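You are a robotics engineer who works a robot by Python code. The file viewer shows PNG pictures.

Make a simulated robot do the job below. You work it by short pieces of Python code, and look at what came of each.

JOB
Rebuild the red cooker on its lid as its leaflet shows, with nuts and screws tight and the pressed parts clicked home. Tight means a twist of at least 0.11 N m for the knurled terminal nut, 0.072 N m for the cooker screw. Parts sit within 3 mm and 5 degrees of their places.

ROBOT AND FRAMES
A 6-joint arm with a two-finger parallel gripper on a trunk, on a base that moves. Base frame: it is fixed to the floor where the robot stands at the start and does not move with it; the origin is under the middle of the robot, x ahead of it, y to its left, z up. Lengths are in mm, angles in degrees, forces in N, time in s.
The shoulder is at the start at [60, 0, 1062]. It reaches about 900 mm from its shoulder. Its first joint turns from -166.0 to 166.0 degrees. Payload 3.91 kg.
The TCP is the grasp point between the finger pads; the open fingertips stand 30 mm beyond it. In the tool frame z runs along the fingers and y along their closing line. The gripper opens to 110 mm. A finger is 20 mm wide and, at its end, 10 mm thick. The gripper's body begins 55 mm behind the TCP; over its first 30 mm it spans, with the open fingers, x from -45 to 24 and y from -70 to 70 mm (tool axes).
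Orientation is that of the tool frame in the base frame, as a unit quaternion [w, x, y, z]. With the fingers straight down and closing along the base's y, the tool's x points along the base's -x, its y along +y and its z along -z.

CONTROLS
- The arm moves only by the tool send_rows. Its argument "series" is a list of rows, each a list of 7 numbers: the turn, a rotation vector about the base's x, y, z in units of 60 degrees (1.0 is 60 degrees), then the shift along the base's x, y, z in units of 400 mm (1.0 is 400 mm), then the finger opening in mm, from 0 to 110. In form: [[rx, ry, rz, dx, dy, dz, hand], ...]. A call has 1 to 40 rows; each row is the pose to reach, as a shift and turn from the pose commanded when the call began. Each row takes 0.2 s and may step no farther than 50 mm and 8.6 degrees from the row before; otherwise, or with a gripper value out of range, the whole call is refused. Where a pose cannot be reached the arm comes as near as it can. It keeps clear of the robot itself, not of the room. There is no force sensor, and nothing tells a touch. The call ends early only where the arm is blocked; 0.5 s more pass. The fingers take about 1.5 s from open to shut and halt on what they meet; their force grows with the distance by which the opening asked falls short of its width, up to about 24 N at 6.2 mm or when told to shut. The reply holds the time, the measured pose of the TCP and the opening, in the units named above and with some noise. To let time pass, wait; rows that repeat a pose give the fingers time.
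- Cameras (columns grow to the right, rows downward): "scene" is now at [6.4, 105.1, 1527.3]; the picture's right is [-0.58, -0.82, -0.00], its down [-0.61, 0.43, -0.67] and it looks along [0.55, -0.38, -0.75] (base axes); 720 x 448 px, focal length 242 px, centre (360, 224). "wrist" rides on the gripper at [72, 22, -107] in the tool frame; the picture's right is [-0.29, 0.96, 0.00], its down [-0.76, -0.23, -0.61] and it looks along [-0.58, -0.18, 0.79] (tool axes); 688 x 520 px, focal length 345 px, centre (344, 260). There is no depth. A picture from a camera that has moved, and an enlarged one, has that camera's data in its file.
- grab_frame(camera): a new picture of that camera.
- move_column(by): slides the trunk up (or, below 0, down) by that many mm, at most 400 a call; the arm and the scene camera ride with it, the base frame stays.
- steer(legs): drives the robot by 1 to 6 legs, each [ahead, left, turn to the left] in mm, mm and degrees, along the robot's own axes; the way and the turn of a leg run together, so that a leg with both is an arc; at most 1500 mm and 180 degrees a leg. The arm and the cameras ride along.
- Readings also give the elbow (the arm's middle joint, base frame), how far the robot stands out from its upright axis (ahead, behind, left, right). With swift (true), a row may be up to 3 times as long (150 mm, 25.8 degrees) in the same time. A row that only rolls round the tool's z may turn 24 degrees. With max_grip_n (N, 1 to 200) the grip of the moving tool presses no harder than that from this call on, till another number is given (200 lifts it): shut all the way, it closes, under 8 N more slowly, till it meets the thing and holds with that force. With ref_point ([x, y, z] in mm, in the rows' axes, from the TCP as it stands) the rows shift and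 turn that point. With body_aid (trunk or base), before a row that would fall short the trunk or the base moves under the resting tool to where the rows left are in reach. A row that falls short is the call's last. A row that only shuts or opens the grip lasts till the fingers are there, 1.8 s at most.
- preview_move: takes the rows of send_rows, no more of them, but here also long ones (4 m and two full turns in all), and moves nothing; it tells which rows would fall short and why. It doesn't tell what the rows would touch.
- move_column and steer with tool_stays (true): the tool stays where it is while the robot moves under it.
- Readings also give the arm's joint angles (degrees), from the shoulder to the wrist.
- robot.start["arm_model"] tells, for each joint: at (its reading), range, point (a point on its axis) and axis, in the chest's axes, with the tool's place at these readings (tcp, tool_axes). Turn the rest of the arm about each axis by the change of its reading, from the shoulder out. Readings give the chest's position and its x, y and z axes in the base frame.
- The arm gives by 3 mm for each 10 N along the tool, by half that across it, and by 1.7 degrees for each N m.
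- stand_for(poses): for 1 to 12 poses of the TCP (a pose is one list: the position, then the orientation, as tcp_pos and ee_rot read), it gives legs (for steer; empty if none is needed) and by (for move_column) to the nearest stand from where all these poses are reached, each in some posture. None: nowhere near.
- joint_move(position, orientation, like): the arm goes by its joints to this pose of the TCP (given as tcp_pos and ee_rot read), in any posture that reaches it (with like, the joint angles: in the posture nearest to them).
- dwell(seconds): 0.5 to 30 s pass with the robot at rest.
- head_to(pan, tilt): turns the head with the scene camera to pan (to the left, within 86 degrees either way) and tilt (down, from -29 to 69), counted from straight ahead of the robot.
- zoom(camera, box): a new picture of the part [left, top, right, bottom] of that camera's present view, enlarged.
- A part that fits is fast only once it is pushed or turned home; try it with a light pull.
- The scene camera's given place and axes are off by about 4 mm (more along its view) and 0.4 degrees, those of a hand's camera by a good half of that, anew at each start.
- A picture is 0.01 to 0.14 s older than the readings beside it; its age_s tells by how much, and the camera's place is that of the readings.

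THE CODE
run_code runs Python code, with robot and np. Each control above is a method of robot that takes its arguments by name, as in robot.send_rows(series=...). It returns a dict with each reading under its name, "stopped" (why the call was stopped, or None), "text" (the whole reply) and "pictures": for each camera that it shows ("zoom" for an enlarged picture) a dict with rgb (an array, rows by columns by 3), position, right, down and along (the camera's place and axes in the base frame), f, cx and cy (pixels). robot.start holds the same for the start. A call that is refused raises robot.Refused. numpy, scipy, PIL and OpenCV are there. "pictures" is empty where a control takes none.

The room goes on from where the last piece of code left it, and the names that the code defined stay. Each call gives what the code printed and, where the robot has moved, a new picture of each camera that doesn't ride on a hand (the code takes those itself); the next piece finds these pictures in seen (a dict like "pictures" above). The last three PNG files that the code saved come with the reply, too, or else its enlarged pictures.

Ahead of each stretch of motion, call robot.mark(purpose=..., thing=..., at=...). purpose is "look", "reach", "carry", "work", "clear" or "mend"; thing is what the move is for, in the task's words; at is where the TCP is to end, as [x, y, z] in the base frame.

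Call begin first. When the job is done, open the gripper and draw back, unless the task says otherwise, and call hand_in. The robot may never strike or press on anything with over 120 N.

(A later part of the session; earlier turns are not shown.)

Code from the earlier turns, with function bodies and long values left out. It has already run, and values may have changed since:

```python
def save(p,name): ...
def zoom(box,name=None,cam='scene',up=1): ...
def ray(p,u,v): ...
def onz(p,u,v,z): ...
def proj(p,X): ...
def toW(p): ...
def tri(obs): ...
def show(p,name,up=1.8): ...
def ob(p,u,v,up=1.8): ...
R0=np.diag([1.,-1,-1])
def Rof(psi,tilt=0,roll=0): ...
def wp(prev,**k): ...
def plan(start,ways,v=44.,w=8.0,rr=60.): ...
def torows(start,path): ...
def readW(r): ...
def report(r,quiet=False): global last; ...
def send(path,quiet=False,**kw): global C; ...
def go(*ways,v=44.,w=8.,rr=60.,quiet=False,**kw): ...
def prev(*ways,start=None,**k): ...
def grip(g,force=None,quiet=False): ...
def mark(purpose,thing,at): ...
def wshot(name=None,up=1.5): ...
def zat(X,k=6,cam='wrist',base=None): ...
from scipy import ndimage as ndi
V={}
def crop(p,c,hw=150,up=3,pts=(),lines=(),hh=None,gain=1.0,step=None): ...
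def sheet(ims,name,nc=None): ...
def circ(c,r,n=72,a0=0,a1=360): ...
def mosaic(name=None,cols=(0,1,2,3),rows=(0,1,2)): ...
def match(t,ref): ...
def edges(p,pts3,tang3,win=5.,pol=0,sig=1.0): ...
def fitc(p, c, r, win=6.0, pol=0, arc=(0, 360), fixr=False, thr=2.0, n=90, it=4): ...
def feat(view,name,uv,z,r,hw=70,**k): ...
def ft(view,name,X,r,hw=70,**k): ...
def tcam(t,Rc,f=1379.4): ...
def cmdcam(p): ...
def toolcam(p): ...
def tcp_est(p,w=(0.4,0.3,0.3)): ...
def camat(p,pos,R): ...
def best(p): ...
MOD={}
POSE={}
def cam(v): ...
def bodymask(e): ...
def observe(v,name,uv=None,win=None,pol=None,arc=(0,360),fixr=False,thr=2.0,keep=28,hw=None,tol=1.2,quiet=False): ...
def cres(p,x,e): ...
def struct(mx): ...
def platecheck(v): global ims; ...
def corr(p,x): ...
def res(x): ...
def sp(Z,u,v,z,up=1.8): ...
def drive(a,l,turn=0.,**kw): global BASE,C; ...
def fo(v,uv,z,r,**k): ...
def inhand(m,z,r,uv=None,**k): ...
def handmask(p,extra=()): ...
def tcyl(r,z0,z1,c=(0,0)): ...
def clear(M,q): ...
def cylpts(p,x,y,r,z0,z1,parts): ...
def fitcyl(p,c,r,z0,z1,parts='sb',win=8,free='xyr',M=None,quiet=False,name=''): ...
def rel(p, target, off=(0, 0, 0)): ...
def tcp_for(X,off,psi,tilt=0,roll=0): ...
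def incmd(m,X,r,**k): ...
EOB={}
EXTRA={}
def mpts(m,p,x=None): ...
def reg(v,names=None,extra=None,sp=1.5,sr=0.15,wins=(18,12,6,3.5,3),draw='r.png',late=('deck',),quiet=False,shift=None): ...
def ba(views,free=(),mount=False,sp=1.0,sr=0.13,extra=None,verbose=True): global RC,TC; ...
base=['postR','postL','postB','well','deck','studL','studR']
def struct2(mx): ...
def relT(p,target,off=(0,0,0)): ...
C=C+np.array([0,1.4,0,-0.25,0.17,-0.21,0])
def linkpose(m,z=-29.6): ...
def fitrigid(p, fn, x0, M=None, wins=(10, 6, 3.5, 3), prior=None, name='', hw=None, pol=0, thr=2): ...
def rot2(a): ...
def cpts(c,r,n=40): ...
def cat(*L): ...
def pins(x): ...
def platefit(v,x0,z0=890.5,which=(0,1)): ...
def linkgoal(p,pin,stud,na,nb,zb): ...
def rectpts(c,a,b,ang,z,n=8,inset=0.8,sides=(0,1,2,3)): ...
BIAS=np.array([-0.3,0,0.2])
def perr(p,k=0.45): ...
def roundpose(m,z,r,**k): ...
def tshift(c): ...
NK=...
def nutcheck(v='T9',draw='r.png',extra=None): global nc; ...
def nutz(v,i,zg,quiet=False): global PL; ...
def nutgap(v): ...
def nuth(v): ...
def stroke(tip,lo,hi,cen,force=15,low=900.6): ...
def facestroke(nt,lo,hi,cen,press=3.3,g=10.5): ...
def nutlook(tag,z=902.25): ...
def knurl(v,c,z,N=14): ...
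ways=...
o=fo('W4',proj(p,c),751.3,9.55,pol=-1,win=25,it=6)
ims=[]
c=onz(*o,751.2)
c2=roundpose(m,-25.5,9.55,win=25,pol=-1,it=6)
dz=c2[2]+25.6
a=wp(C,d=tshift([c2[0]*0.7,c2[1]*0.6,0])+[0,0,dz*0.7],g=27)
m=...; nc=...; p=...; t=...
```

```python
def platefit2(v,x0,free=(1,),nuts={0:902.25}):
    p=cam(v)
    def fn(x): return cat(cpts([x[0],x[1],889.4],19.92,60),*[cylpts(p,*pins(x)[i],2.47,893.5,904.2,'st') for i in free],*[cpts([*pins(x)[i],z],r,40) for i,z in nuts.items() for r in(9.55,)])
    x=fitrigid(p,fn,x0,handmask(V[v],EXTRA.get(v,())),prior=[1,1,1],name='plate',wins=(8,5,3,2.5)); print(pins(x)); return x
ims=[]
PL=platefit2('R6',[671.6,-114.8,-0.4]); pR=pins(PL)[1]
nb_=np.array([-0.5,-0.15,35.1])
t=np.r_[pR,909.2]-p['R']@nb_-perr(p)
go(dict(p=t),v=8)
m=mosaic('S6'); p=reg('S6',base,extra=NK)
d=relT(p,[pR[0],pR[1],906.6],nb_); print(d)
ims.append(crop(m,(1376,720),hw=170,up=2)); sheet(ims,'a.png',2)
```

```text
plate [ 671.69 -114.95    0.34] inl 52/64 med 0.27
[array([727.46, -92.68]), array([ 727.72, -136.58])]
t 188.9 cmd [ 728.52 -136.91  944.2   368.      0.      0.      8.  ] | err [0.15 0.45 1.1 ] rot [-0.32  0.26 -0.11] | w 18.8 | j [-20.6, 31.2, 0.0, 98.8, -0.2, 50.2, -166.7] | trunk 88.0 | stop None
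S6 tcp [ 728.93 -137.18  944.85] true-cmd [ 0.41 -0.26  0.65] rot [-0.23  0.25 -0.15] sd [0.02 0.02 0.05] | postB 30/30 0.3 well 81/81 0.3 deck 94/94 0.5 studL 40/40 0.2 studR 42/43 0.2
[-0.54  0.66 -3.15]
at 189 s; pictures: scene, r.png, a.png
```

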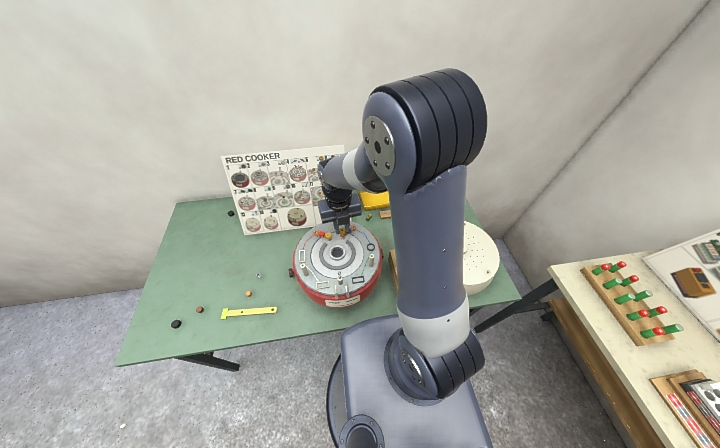

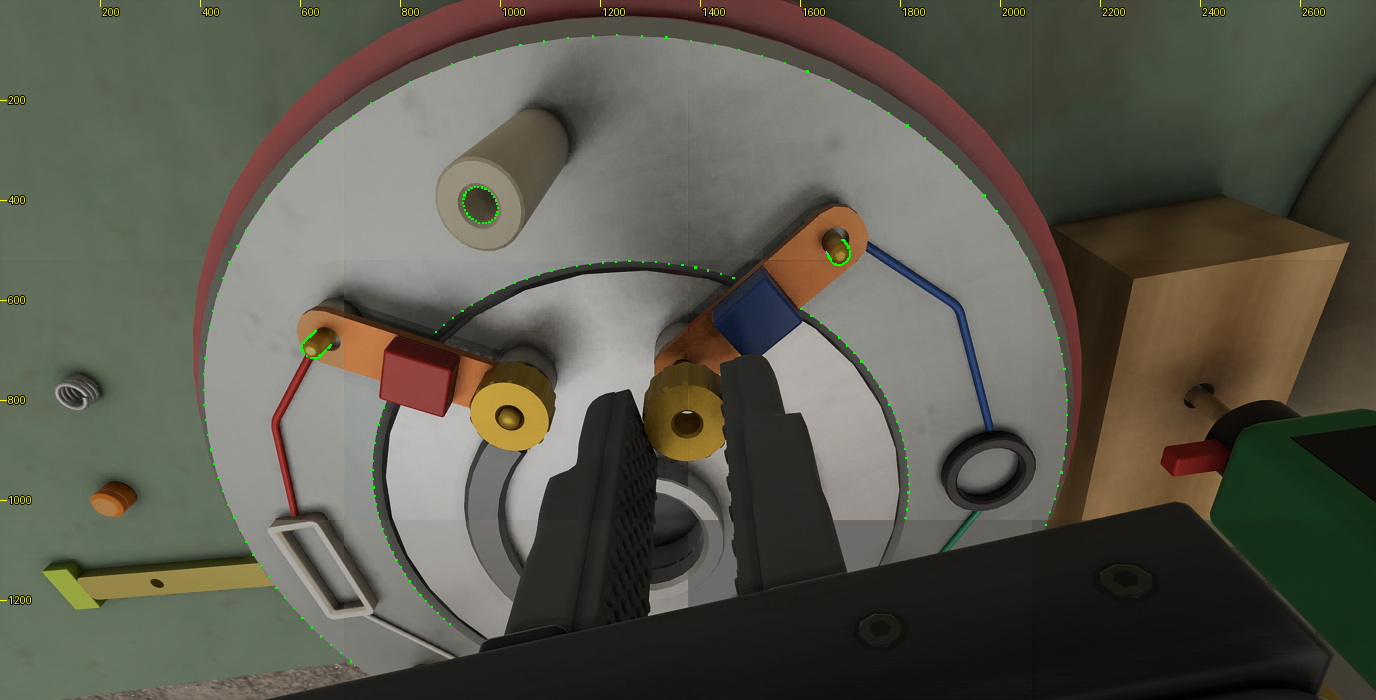

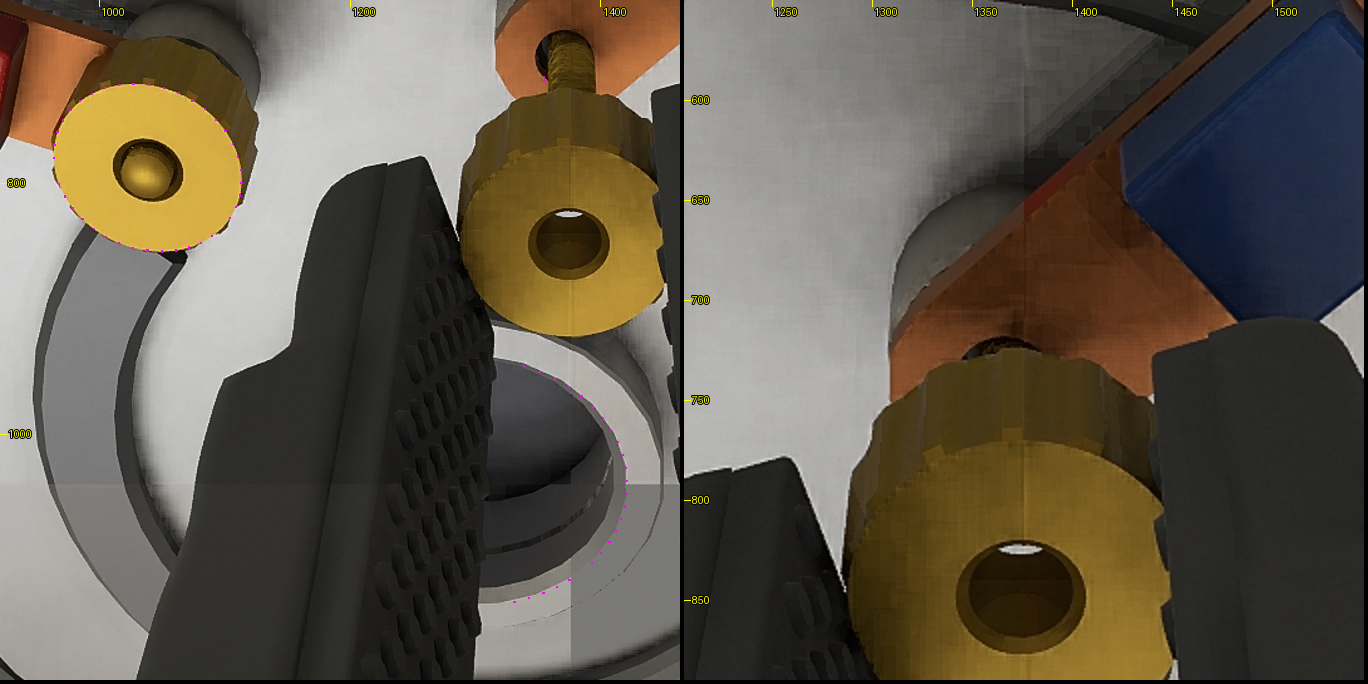

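```python
ims=[]
q=cam('R6'); x=fitcyl(q,pR,2.47,893.5,900,'s',win=7,free='y'); pR=np.array([pR[0],x[1]])
d=relT(p,[pR[0],pR[1],906.6],nb_); print(d)
go(dict(d=[d[0]*0.75,d[1]*0.75,-2],r=1),dict(d=[0,0,-6]),v=3.5)
m=mosaic('T9'); p=reg('T9',base,extra=NK); print(relT(p,[pR[0],pR[1],896.3],nb_))
nc=roundpose(m,-25.1,9.55,win=6,pol=-1,it=6)
if p['tcp'][2]-C[2]<1.8:
    d=relT(p,[pR[0],pR[1],896.3],nb_)
    go(dict(d=[d[0]*0.5,d[1]*0.5,d[2]-2.2]),v=3)
    m=mosaic('T9'); p=reg('T9',base,extra=NK,sp=2.5); print(relT(p,[pR[0],pR[1],896.3],nb_))
    nc=roundpose(m,-25.1,9.55,win=6,pol=-1,it=6)
sheet(ims,'a.png',4)
```

```text
xy [ 727.72 -136.93] r 2.47 z 893.50 900.00  med 0.23 n 26
[-0.54  0.3  -3.15]
t 190.1 cmd [ 728.12 -136.69  936.2   368.      0.      0.      8.  ] | err [ 0.2  -0.18  0.8 ] rot [-0.18  0.18 -0.11] | w 18.8 | j [-20.6, 32.0, 0.0, 99.5, -0.2, 48.6, -166.7] | trunk 88.0 | stop None
T9 tcp [ 727.62 -137.33  936.58] true-cmd [-0.5  -0.65  0.38] rot [-0.17  0.16 -0.16] sd [0.02 0.02 0.04] | postB 30/30 0.3 well 80/80 0.2 deck 91/91 0.5 studL 40/40 0.3 studR 42/43 0.3
[ 0.72  0.42 -5.18]
tool(x,-y,-z) [ -0.48   0.18 -25.1 ] r 9.49 rms 0.37
   by size [ -0.95   0.32 -25.97]
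t 191.0 cmd [ 728.47 -136.47  928.82  368.      0.      0.      8.  ] | err [0.1  0.86 1.18] rot [-0.18  0.18 -0.11] | w 18.8 | j [-20.7, 32.8, 0.0, 99.6, -0.2, 47.8, -166.6] | trunk 88.0 | stop None
T9 tcp [ 727.97 -136.78  930.85] true-cmd [-0.5  -0.3   2.03] rot [-0.15  0.17 -0.13] sd [0.02 0.02 0.04] | postB 30/30 0.3 well 79/80 0.3 deck 89/89 0.5 studL 40/41 0.3 studR 40/42 0.3
[ 0.37 -0.15  0.55]
tool(x,-y,-z) [ -0.48   0.13 -25.1 ] r 9.48 rms 0.35
   by size [ -1.03   0.29 -26.13]
at 191 s; pictures: scene, r.png, a.png
```

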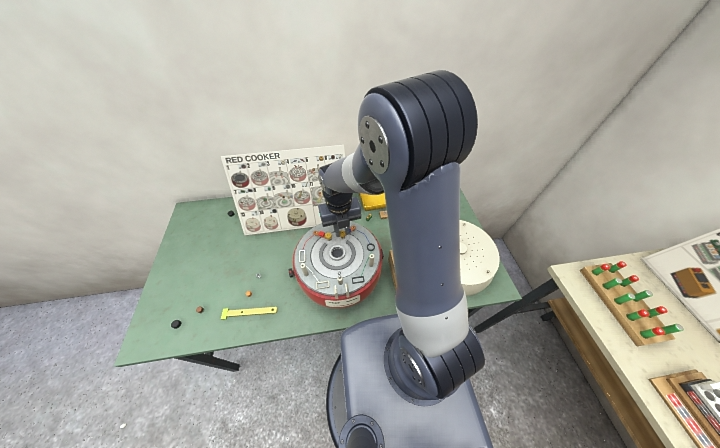

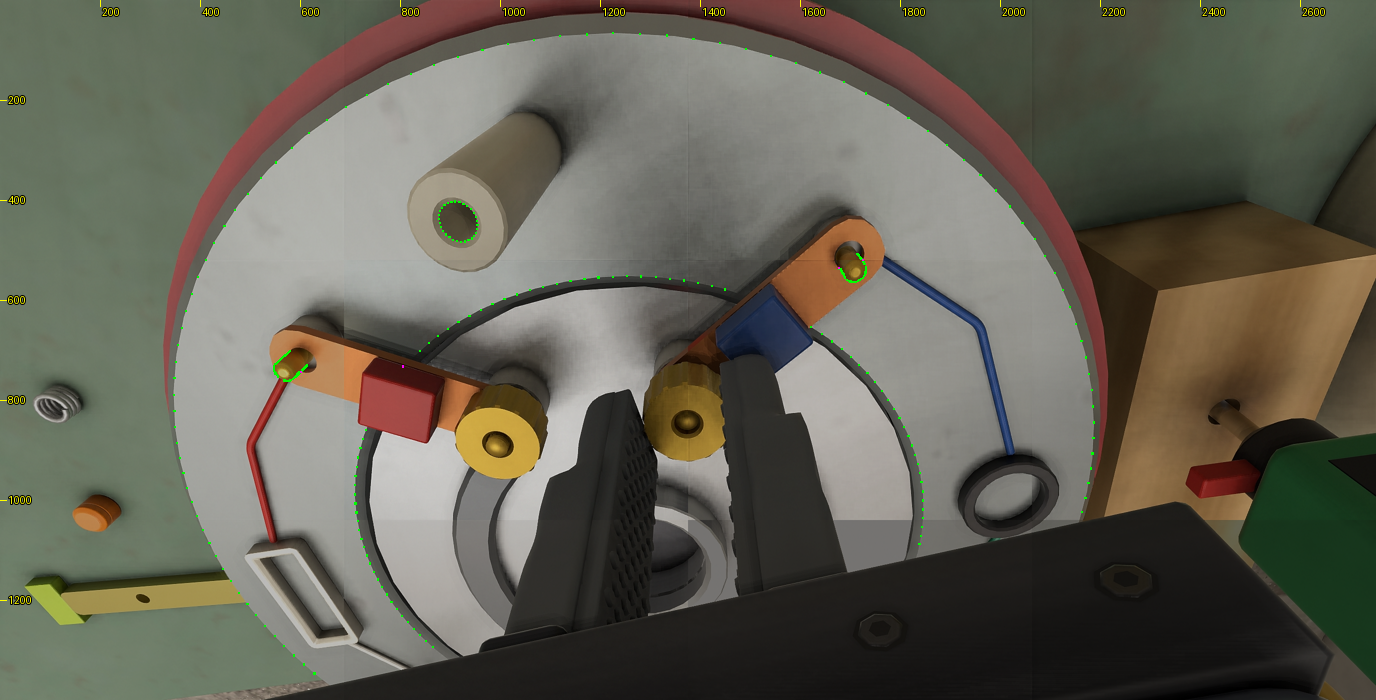

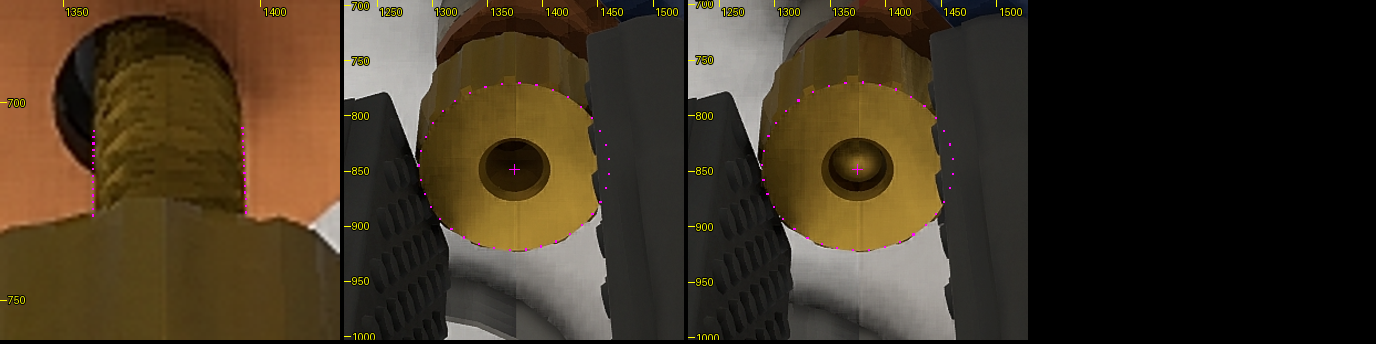

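```python
ims=[]; NI=1; PL=np.array([671.7,-115.0,0.0])
mark('work','second knurled terminal nut',[727.7,-136.9,927])
go(dict(psi=308,z=929.6,f=728.0,l=-136.6,r=0.1),dict(psi=240,z=931.0,f=727.7,r=0.1),dict(psi=33,z=930.9),w=20,max_grip_n=15)
m=mosaic('T9'); p=reg('T9',base,extra=NK,sp=2.5)
NZ=905.5; x=nuth('T9'); ims[-1]=ims[-1].resize((340,340))
def stroke2(tip,lo,hi,cen,force=15,low=900.6):
    send([wp(C,g=27,z=max(C[2],930.8))],quiet=True)
    go(dict(psi=C[3]+15,z=932.2,r=0.1),dict(psi=hi-40,z=932.0,r=0.1),dict(psi=hi,z=tip+29.8,f=cen[0],l=cen[1]),w=22,v=5,quiet=True)
    m=mosaic('T9'); p=reg('T9',base,extra=NK,draw=None,sp=2.5,quiet=True); z=p['tcp'][2]-30
    dz=(tip-z)*0.7 if (z<low+0.2 or z>tip+0.6) else 0
    a=wp(C,d=[0,0,dz],g=23.5); send([a,wp(a,g=8)] if dz else [wp(a,g=8)],max_grip_n=force,quiet=True)
    m=mosaic('T9'); p=reg('T9',base,extra=NK,draw=None,sp=2.5,quiet=True); z2=p['tcp'][2]-30
    print('tips before %.2f, gripped %.2f'%(z,z2),'w',last['gripper_width'],'tcp',p['tcp'],'cmd',C[:3])
    if z2<low or not 18<last['gripper_width']<20.5: print('not turning'); return False
    go(dict(psi=lo,z=C[2]-0.8*(hi-lo)/360),w=20,quiet=True)
    m=mosaic('T9'); p=reg('T9',base,extra=NK,draw=None,sp=2.5); print('w',last['gripper_width']); return True
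if x[2]<905.95:
    if stroke2(901.8,33,368,(727.7,-136.7)):
        NZ=904.8; x=nuth('T9'); ims[-1]=ims[-1].resize((340,340))
sheet(ims,'a.png',4)
```

```text
t 195.2 cmd [ 727.7 -136.6  930.9   33.     0.     0.     8. ] | err [ 1.6  -0.22 -0.9 ] rot [-0.1  -0.06 -0.16] | w 19.0 | j [-20.7, 32.6, 0.0, 99.9, 0.0, 47.4, 168.1] | trunk 88.0 | stop None
T9 tcp [ 727.56 -136.73  930.16] true-cmd [-0.14 -0.13 -0.74] rot [0.01 0.06 0.07] sd [0.01 0.02 0.04] | postB 30/30 0.5 well 73/73 0.2 deck 67/67 0.5 studL 44/44 0.5 studR 43/44 0.2
nut [ 727.28 -136.78  905.42] inl 81/81 med 0.24
tips before 901.94, gripped 902.14 w 18.9 tcp [ 727.9  -136.77  932.14] cmd [ 727.7 -136.7  931.6]
T9 tcp [ 727.24 -137.04  931.36] true-cmd [-0.46 -0.34  0.5 ] rot [0.12 0.13 0.15] sd [0.01 0.02 0.04] | postB 30/30 0.4 well 74/74 0.2 deck 68/68 0.5 studL 43/43 0.5 studR 43/44 0.3
w 19.0
nut [ 727.4  -136.81  904.65] inl 78/78 med 0.25
at 205 s; pictures: scene, r.png, a.png
```

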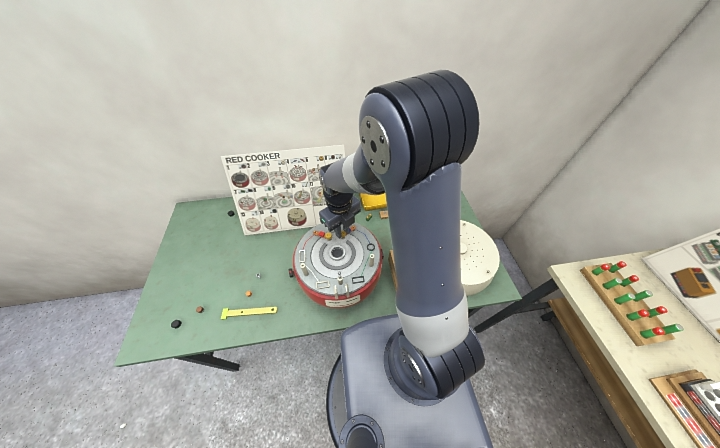

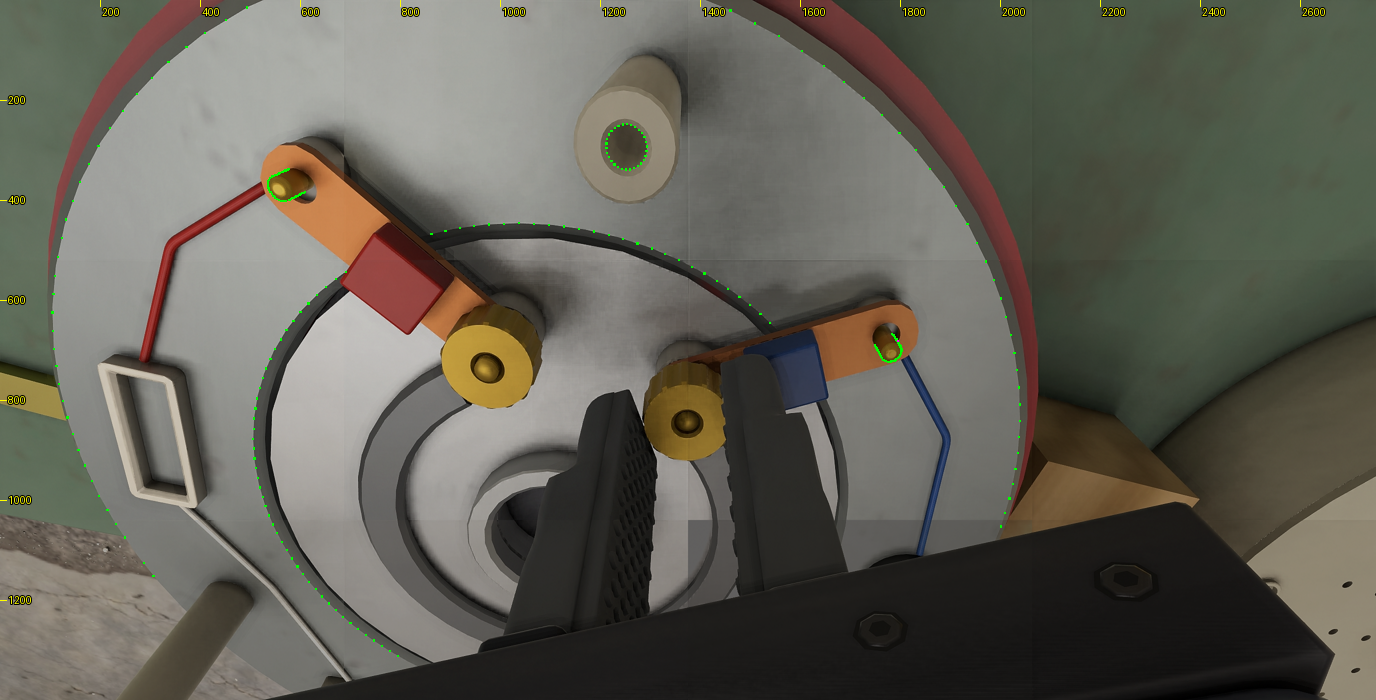

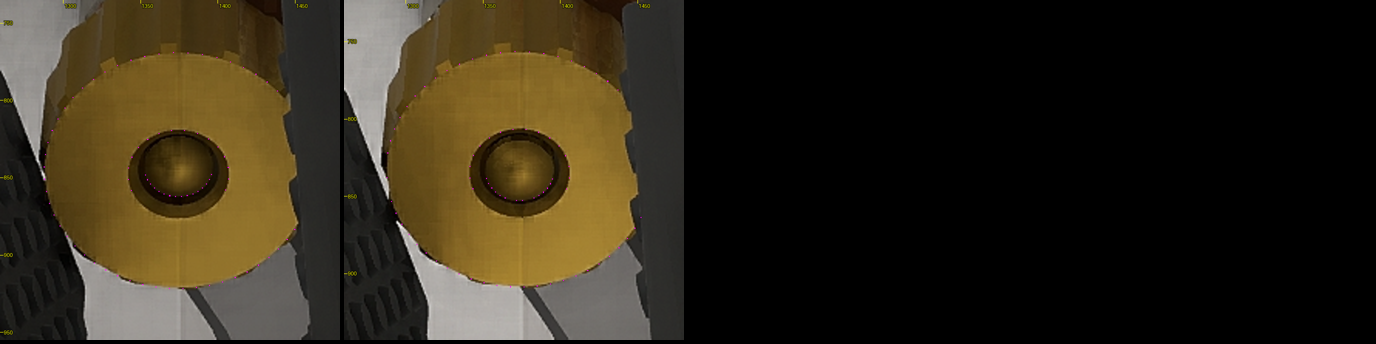

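```python
ims=[]
for tip,nz in((901.6,903.9),(901.4,903.15)):
    if not stroke2(tip,33,368,(727.6,-136.7)): break
    NZ=nz; x=nuth('T9'); ims[-1]=ims[-1].resize((340,340))
p=cam('T9')
def fn(x): return cat(cpts([x[0],x[1],x[2]],9.55,60),cylpts(p,x[0],x[1],2.47,900,904.2,'t'))
c=fitc(p,[727.4,-93,902.3],9.55,win=10,fixr=True,pol=-1)[0]; fitrigid(p,fn,[c[0],c[1],902.3],None,wins=(3,2.5,2),name='nut1',hw=110); ims[-1]=ims[-1].resize((340,340))
sheet(ims,'a.png',4)
```

```text
tips before 901.84, gripped 901.41 w 18.6 tcp [ 727.18 -136.91  931.41] cmd [ 727.6 -136.7  931.4]
T9 tcp [ 727.36 -136.91  930.5 ] true-cmd [-0.24 -0.21 -0.15] rot [-0.32  0.35  0.14] sd [0.01 0.02 0.04] | postB 30/30 0.4 well 74/74 0.2 deck 68/68 0.5 studL 43/43 0.3 studR 43/43 0.2
w 18.6
nut [ 727.49 -136.82  903.9 ] inl 81/81 med 0.25
tips before 900.68, gripped 900.88 w 19.5 tcp [ 727.63 -136.68  930.88] cmd [ 727.6 -136.7  931.7]
T9 tcp [ 727.06 -137.4   931.03] true-cmd [-0.54 -0.7   0.07] rot [ 0.34 -0.04  0.15] sd [0.02 0.02 0.05] | postB 9/15 1.1 well 61/74 1.0 deck 17/23 1.1 studL 43/43 0.3 studR 43/44 0.2
w 19.5
nut [ 726.91 -136.57  902.35] inl 42/45 med 0.67
nut1 [727.02 -92.86 902.24] inl 66/68 med 0.24
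at 224 s; pictures: scene, a.png
```

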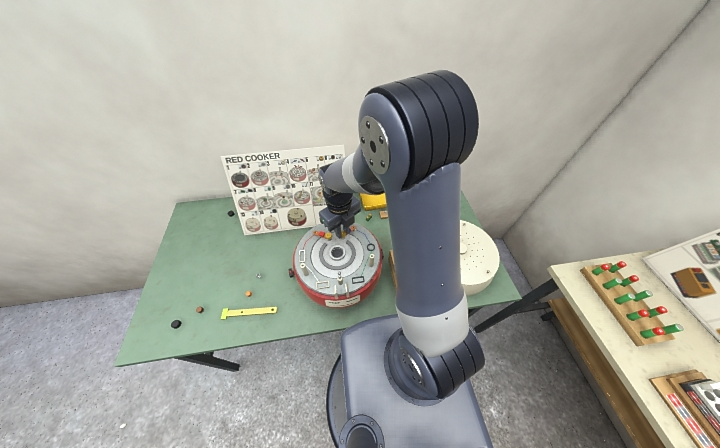

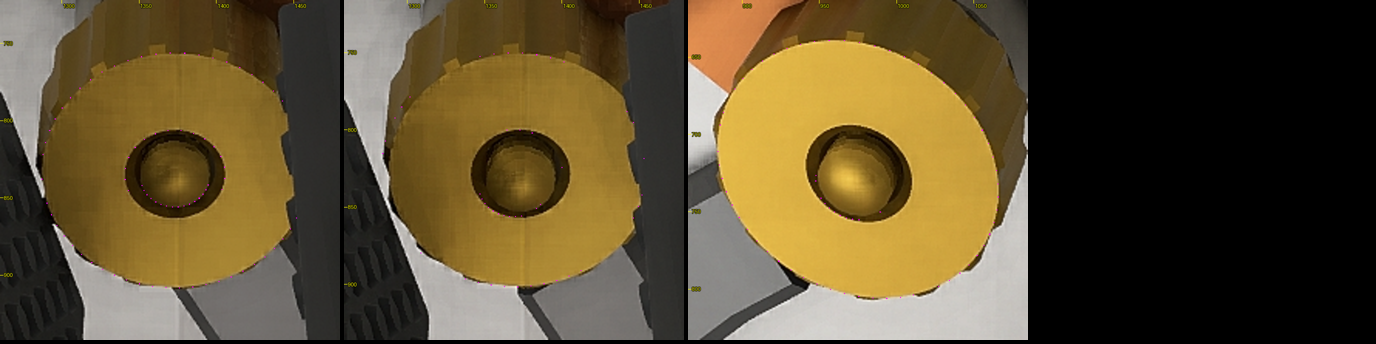

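```python
POSE.pop('T9'); ims=[]
p=reg('T9',base,extra=NK,sp=2.5,wins=(25,18,12,8,6,3.5,3),late=())
NZ=903.2; x=nuth('T9')
sheet(ims,'a.png',2)
```

```text
T9 tcp [ 727.3  -136.91  931.38] true-cmd [-0.3  -0.21  0.42] rot [-0.17  0.21  0.32] sd [0.01 0.02 0.04] | postB 30/30 0.5 well 74/74 0.2 deck 68/68 0.5 studL 43/43 0.5 studR 44/44 0.3
nut [ 726.82 -136.4   902.54] inl 44/47 med 0.63
at 224 s; pictures: r.png, a.png
```

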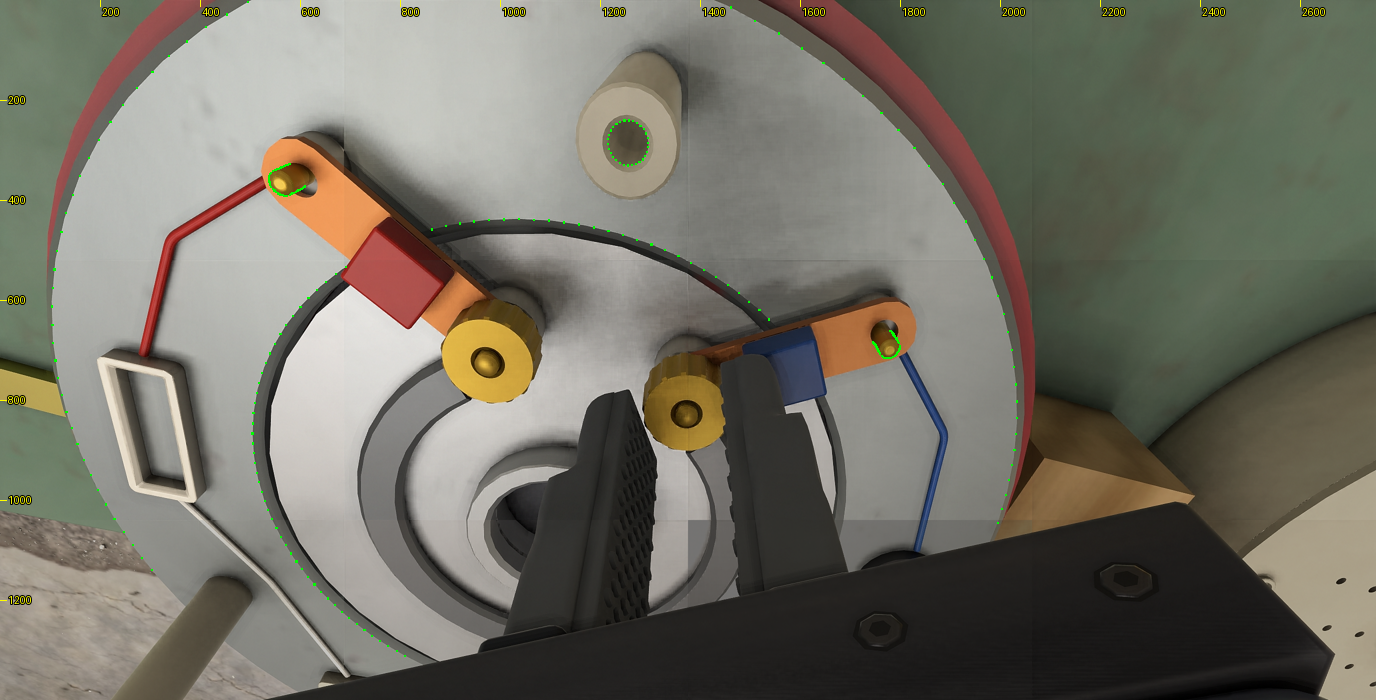

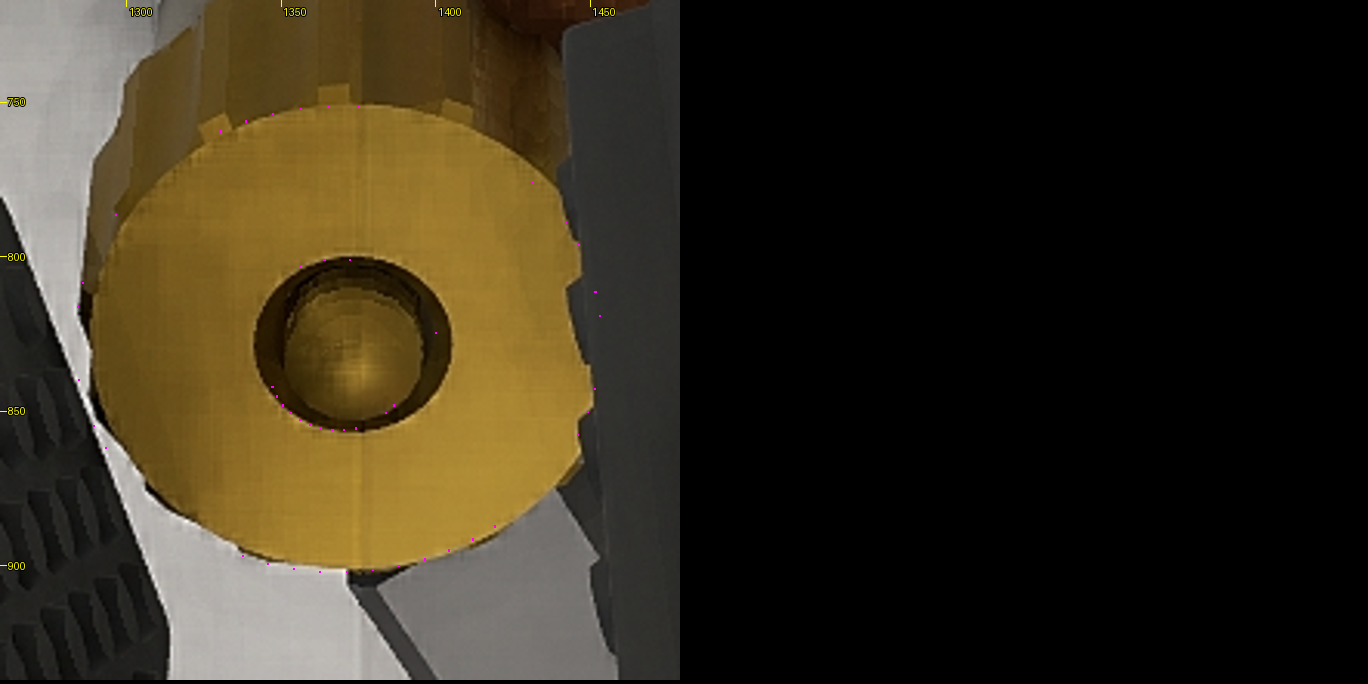

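```python
_reg=reg
def reg(v,names=None,**k):
    names=names or base; quiet=k.pop('quiet',False); draw=k.pop('draw','r.png'); bestq=None
    for tr,kw in enumerate((dict(),dict(wins=(28,20,14,9,6,3.5,3),late=()),dict(wins=(10,6,3.5,3),late=()),dict(wins=(40,28,20,14,9,6,3.5,3)))):
        if tr: POSE.pop(v,None)
        p=_reg(v,names,quiet=True,draw=None,**{**k,**kw}); M=handmask(V[v],EXTRA.get(v,()))
        tot=sum(clear(M,proj(p,mpts(MOD[n],p)[0])).sum() for n in names if ((mpts(MOD[n],p)[0]-p['position'])@p['along']).min()>20)
        good=sum(len(EOB[kk][0]) for kk in EOB if kk[0]==v)
        if bestq is None or good>bestq[0]: bestq=(good,POSE[v])
        if good>0.8*tot: break
    POSE[v]=bestq[1]; k.pop('wins',None); k.pop('shift',None)
    return _reg(v,names,quiet=quiet,draw=draw,**{**k,'wins':(3.5,3)})
ims=[]
send([wp(C,g=24)],quiet=True)
go(dict(z=935.8,v=4),quiet=True)
z1,z2=facestroke(903.0,33,368,(727.5,-136.7))
if z1-z2>0.5: z1,z2=facestroke(z2,200,368,(727.5,-136.7))
sheet(ims,'a.png',4)
```

```text
tips start 902.34 [ 727.09 -136.53  932.34] 11.1
tips end 902.32 [ 727.25 -136.32  932.32] 10.8
at 233 s; pictures: scene, a.png
```

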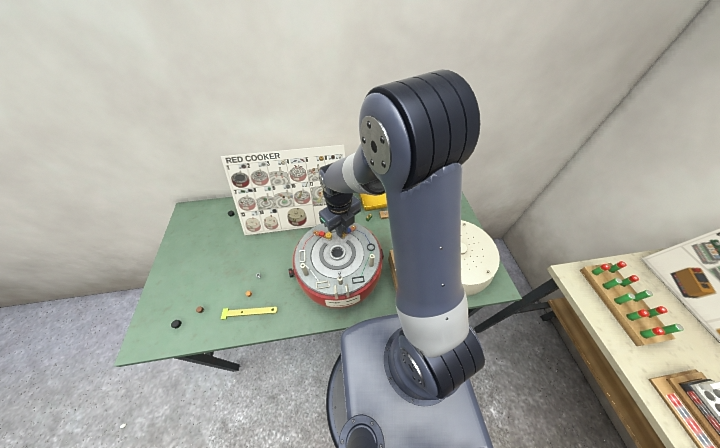

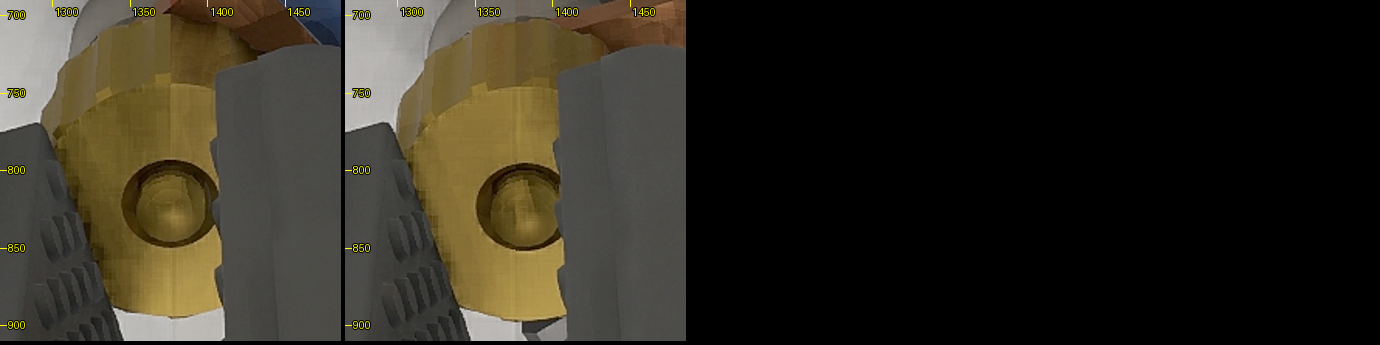

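```python
ims=[]; PL=np.array([671.5,-114.9,0.1])
go(dict(z=934.5,g=16,r=0.1,v=4),dict(psi=149,g=28,f=727.4,l=-136.5,r=0.1),dict(z=925.5,v=5),w=20,v=5,quiet=True)
send([wp(C,g=8)],max_grip_n=200,quiet=True); nutlook('shut',902.5)
go(dict(psi=130),w=6,quiet=True); nutlook('turn1',902.5)
sheet(ims,'a.png',4)
```

```text
shut psi 149.0 tcp [ 726.79 -136.36  925.36] nut [ 728.27 -137.49] rot [-0.22 -0.05  0.45] read 0.1 knurl 9.7 (9.8) w 18.7
turn1 psi 130.0 tcp [ 727.26 -136.36  925.5 ] nut [ 728.14 -137.59] rot [-0.19 -0.14  0.93] read 0.49 knurl 24.5 (6.7) w 18.8
at 238 s; pictures: scene, a.png
```

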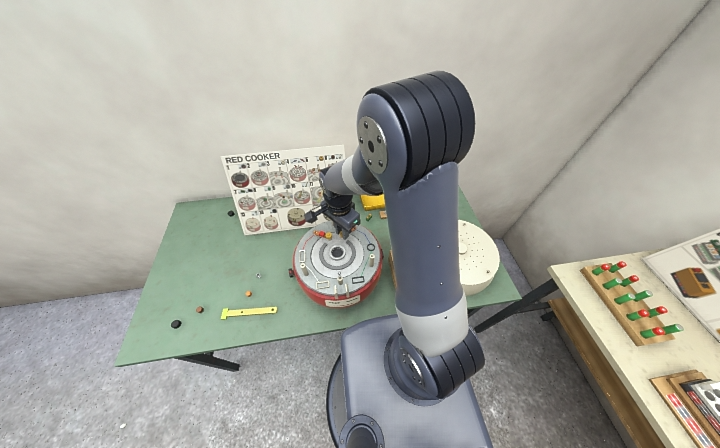

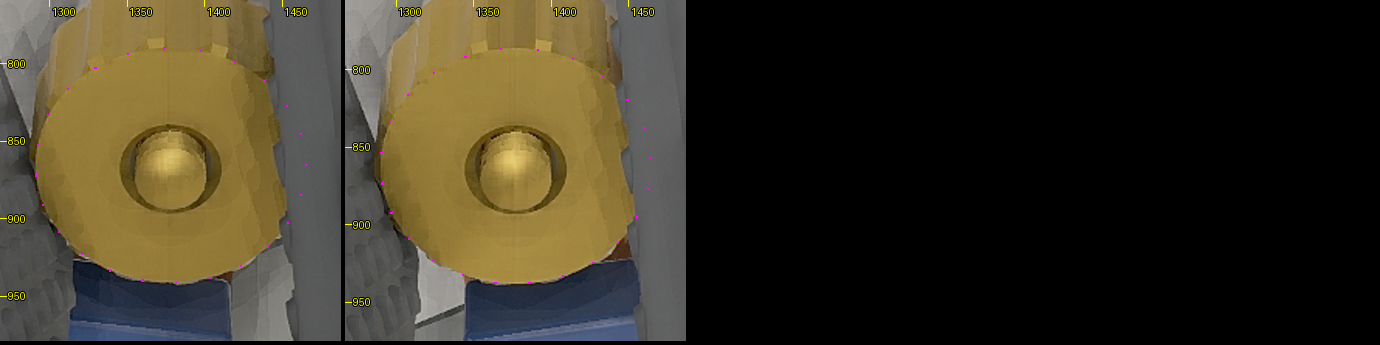

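```python
ims=[]
go(dict(psi=114),w=5,quiet=True); nutlook('turn2',902.5)
grip(28,quiet=True); nutlook('open',902.5)
sheet(ims,'a.png',4)
```

```text
turn2 psi 114.0 tcp [ 727.24 -135.81  925.5 ] nut [ 727.98 -137.55] rot [-0.01 -0.18  0.31] read 0.25 knurl 0.5 (13.7) w 18.7
open psi 114.0 tcp [ 726.29 -137.25  925.87] nut [ 728.02 -137.52] rot [-0.   -0.14  0.3 ] read 0.16 knurl 0.7 (10.7) w 27.9
at 240 s; pictures: scene, a.png
```

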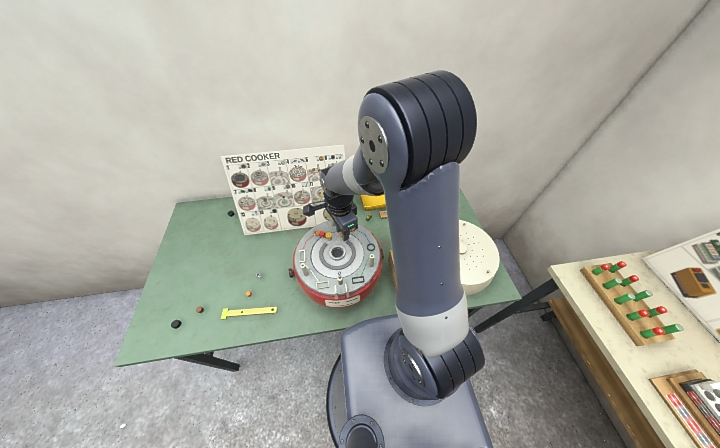

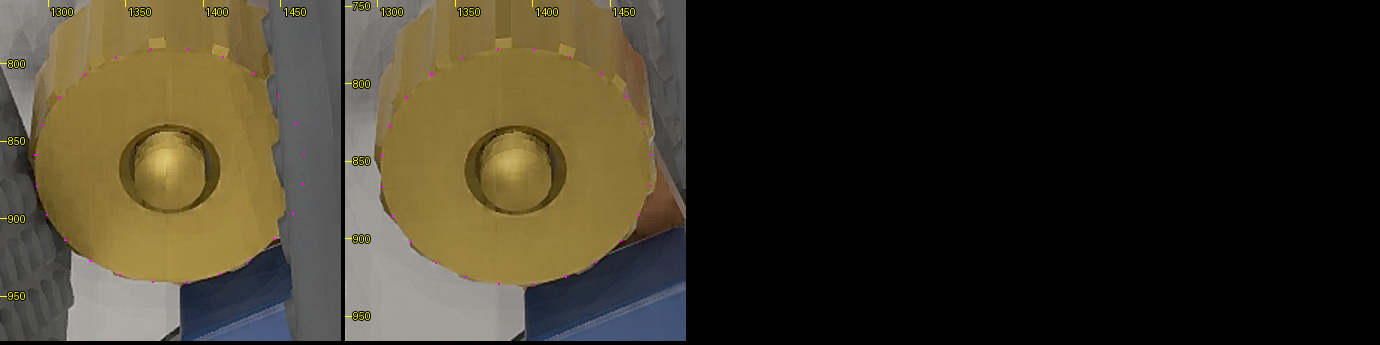

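```python
NUTON={0:902.5,1:902.5}
ims=[]
for v in ('M','R2','R4','R6'):
    ims.append(crop(cam(v),[679,-219.5,885],150,2.25,gain=2.0,step=50))
sheet(ims,'a.png',2)
ims=[crop(cam('M'),[675,-9,885],220,1.55,step=50),crop(cam('R5'),[675,-9,885],220,1.55,step=50),crop(cam('B'),[579,-167,885],220,1.55,gain=2,step=50),crop(cam('A'),[579,-167,885],120,2.8,gain=2,step=50)]
sheet(ims,'b.png',2)
```

```text
at 240 s; pictures: a.png, b.png
```

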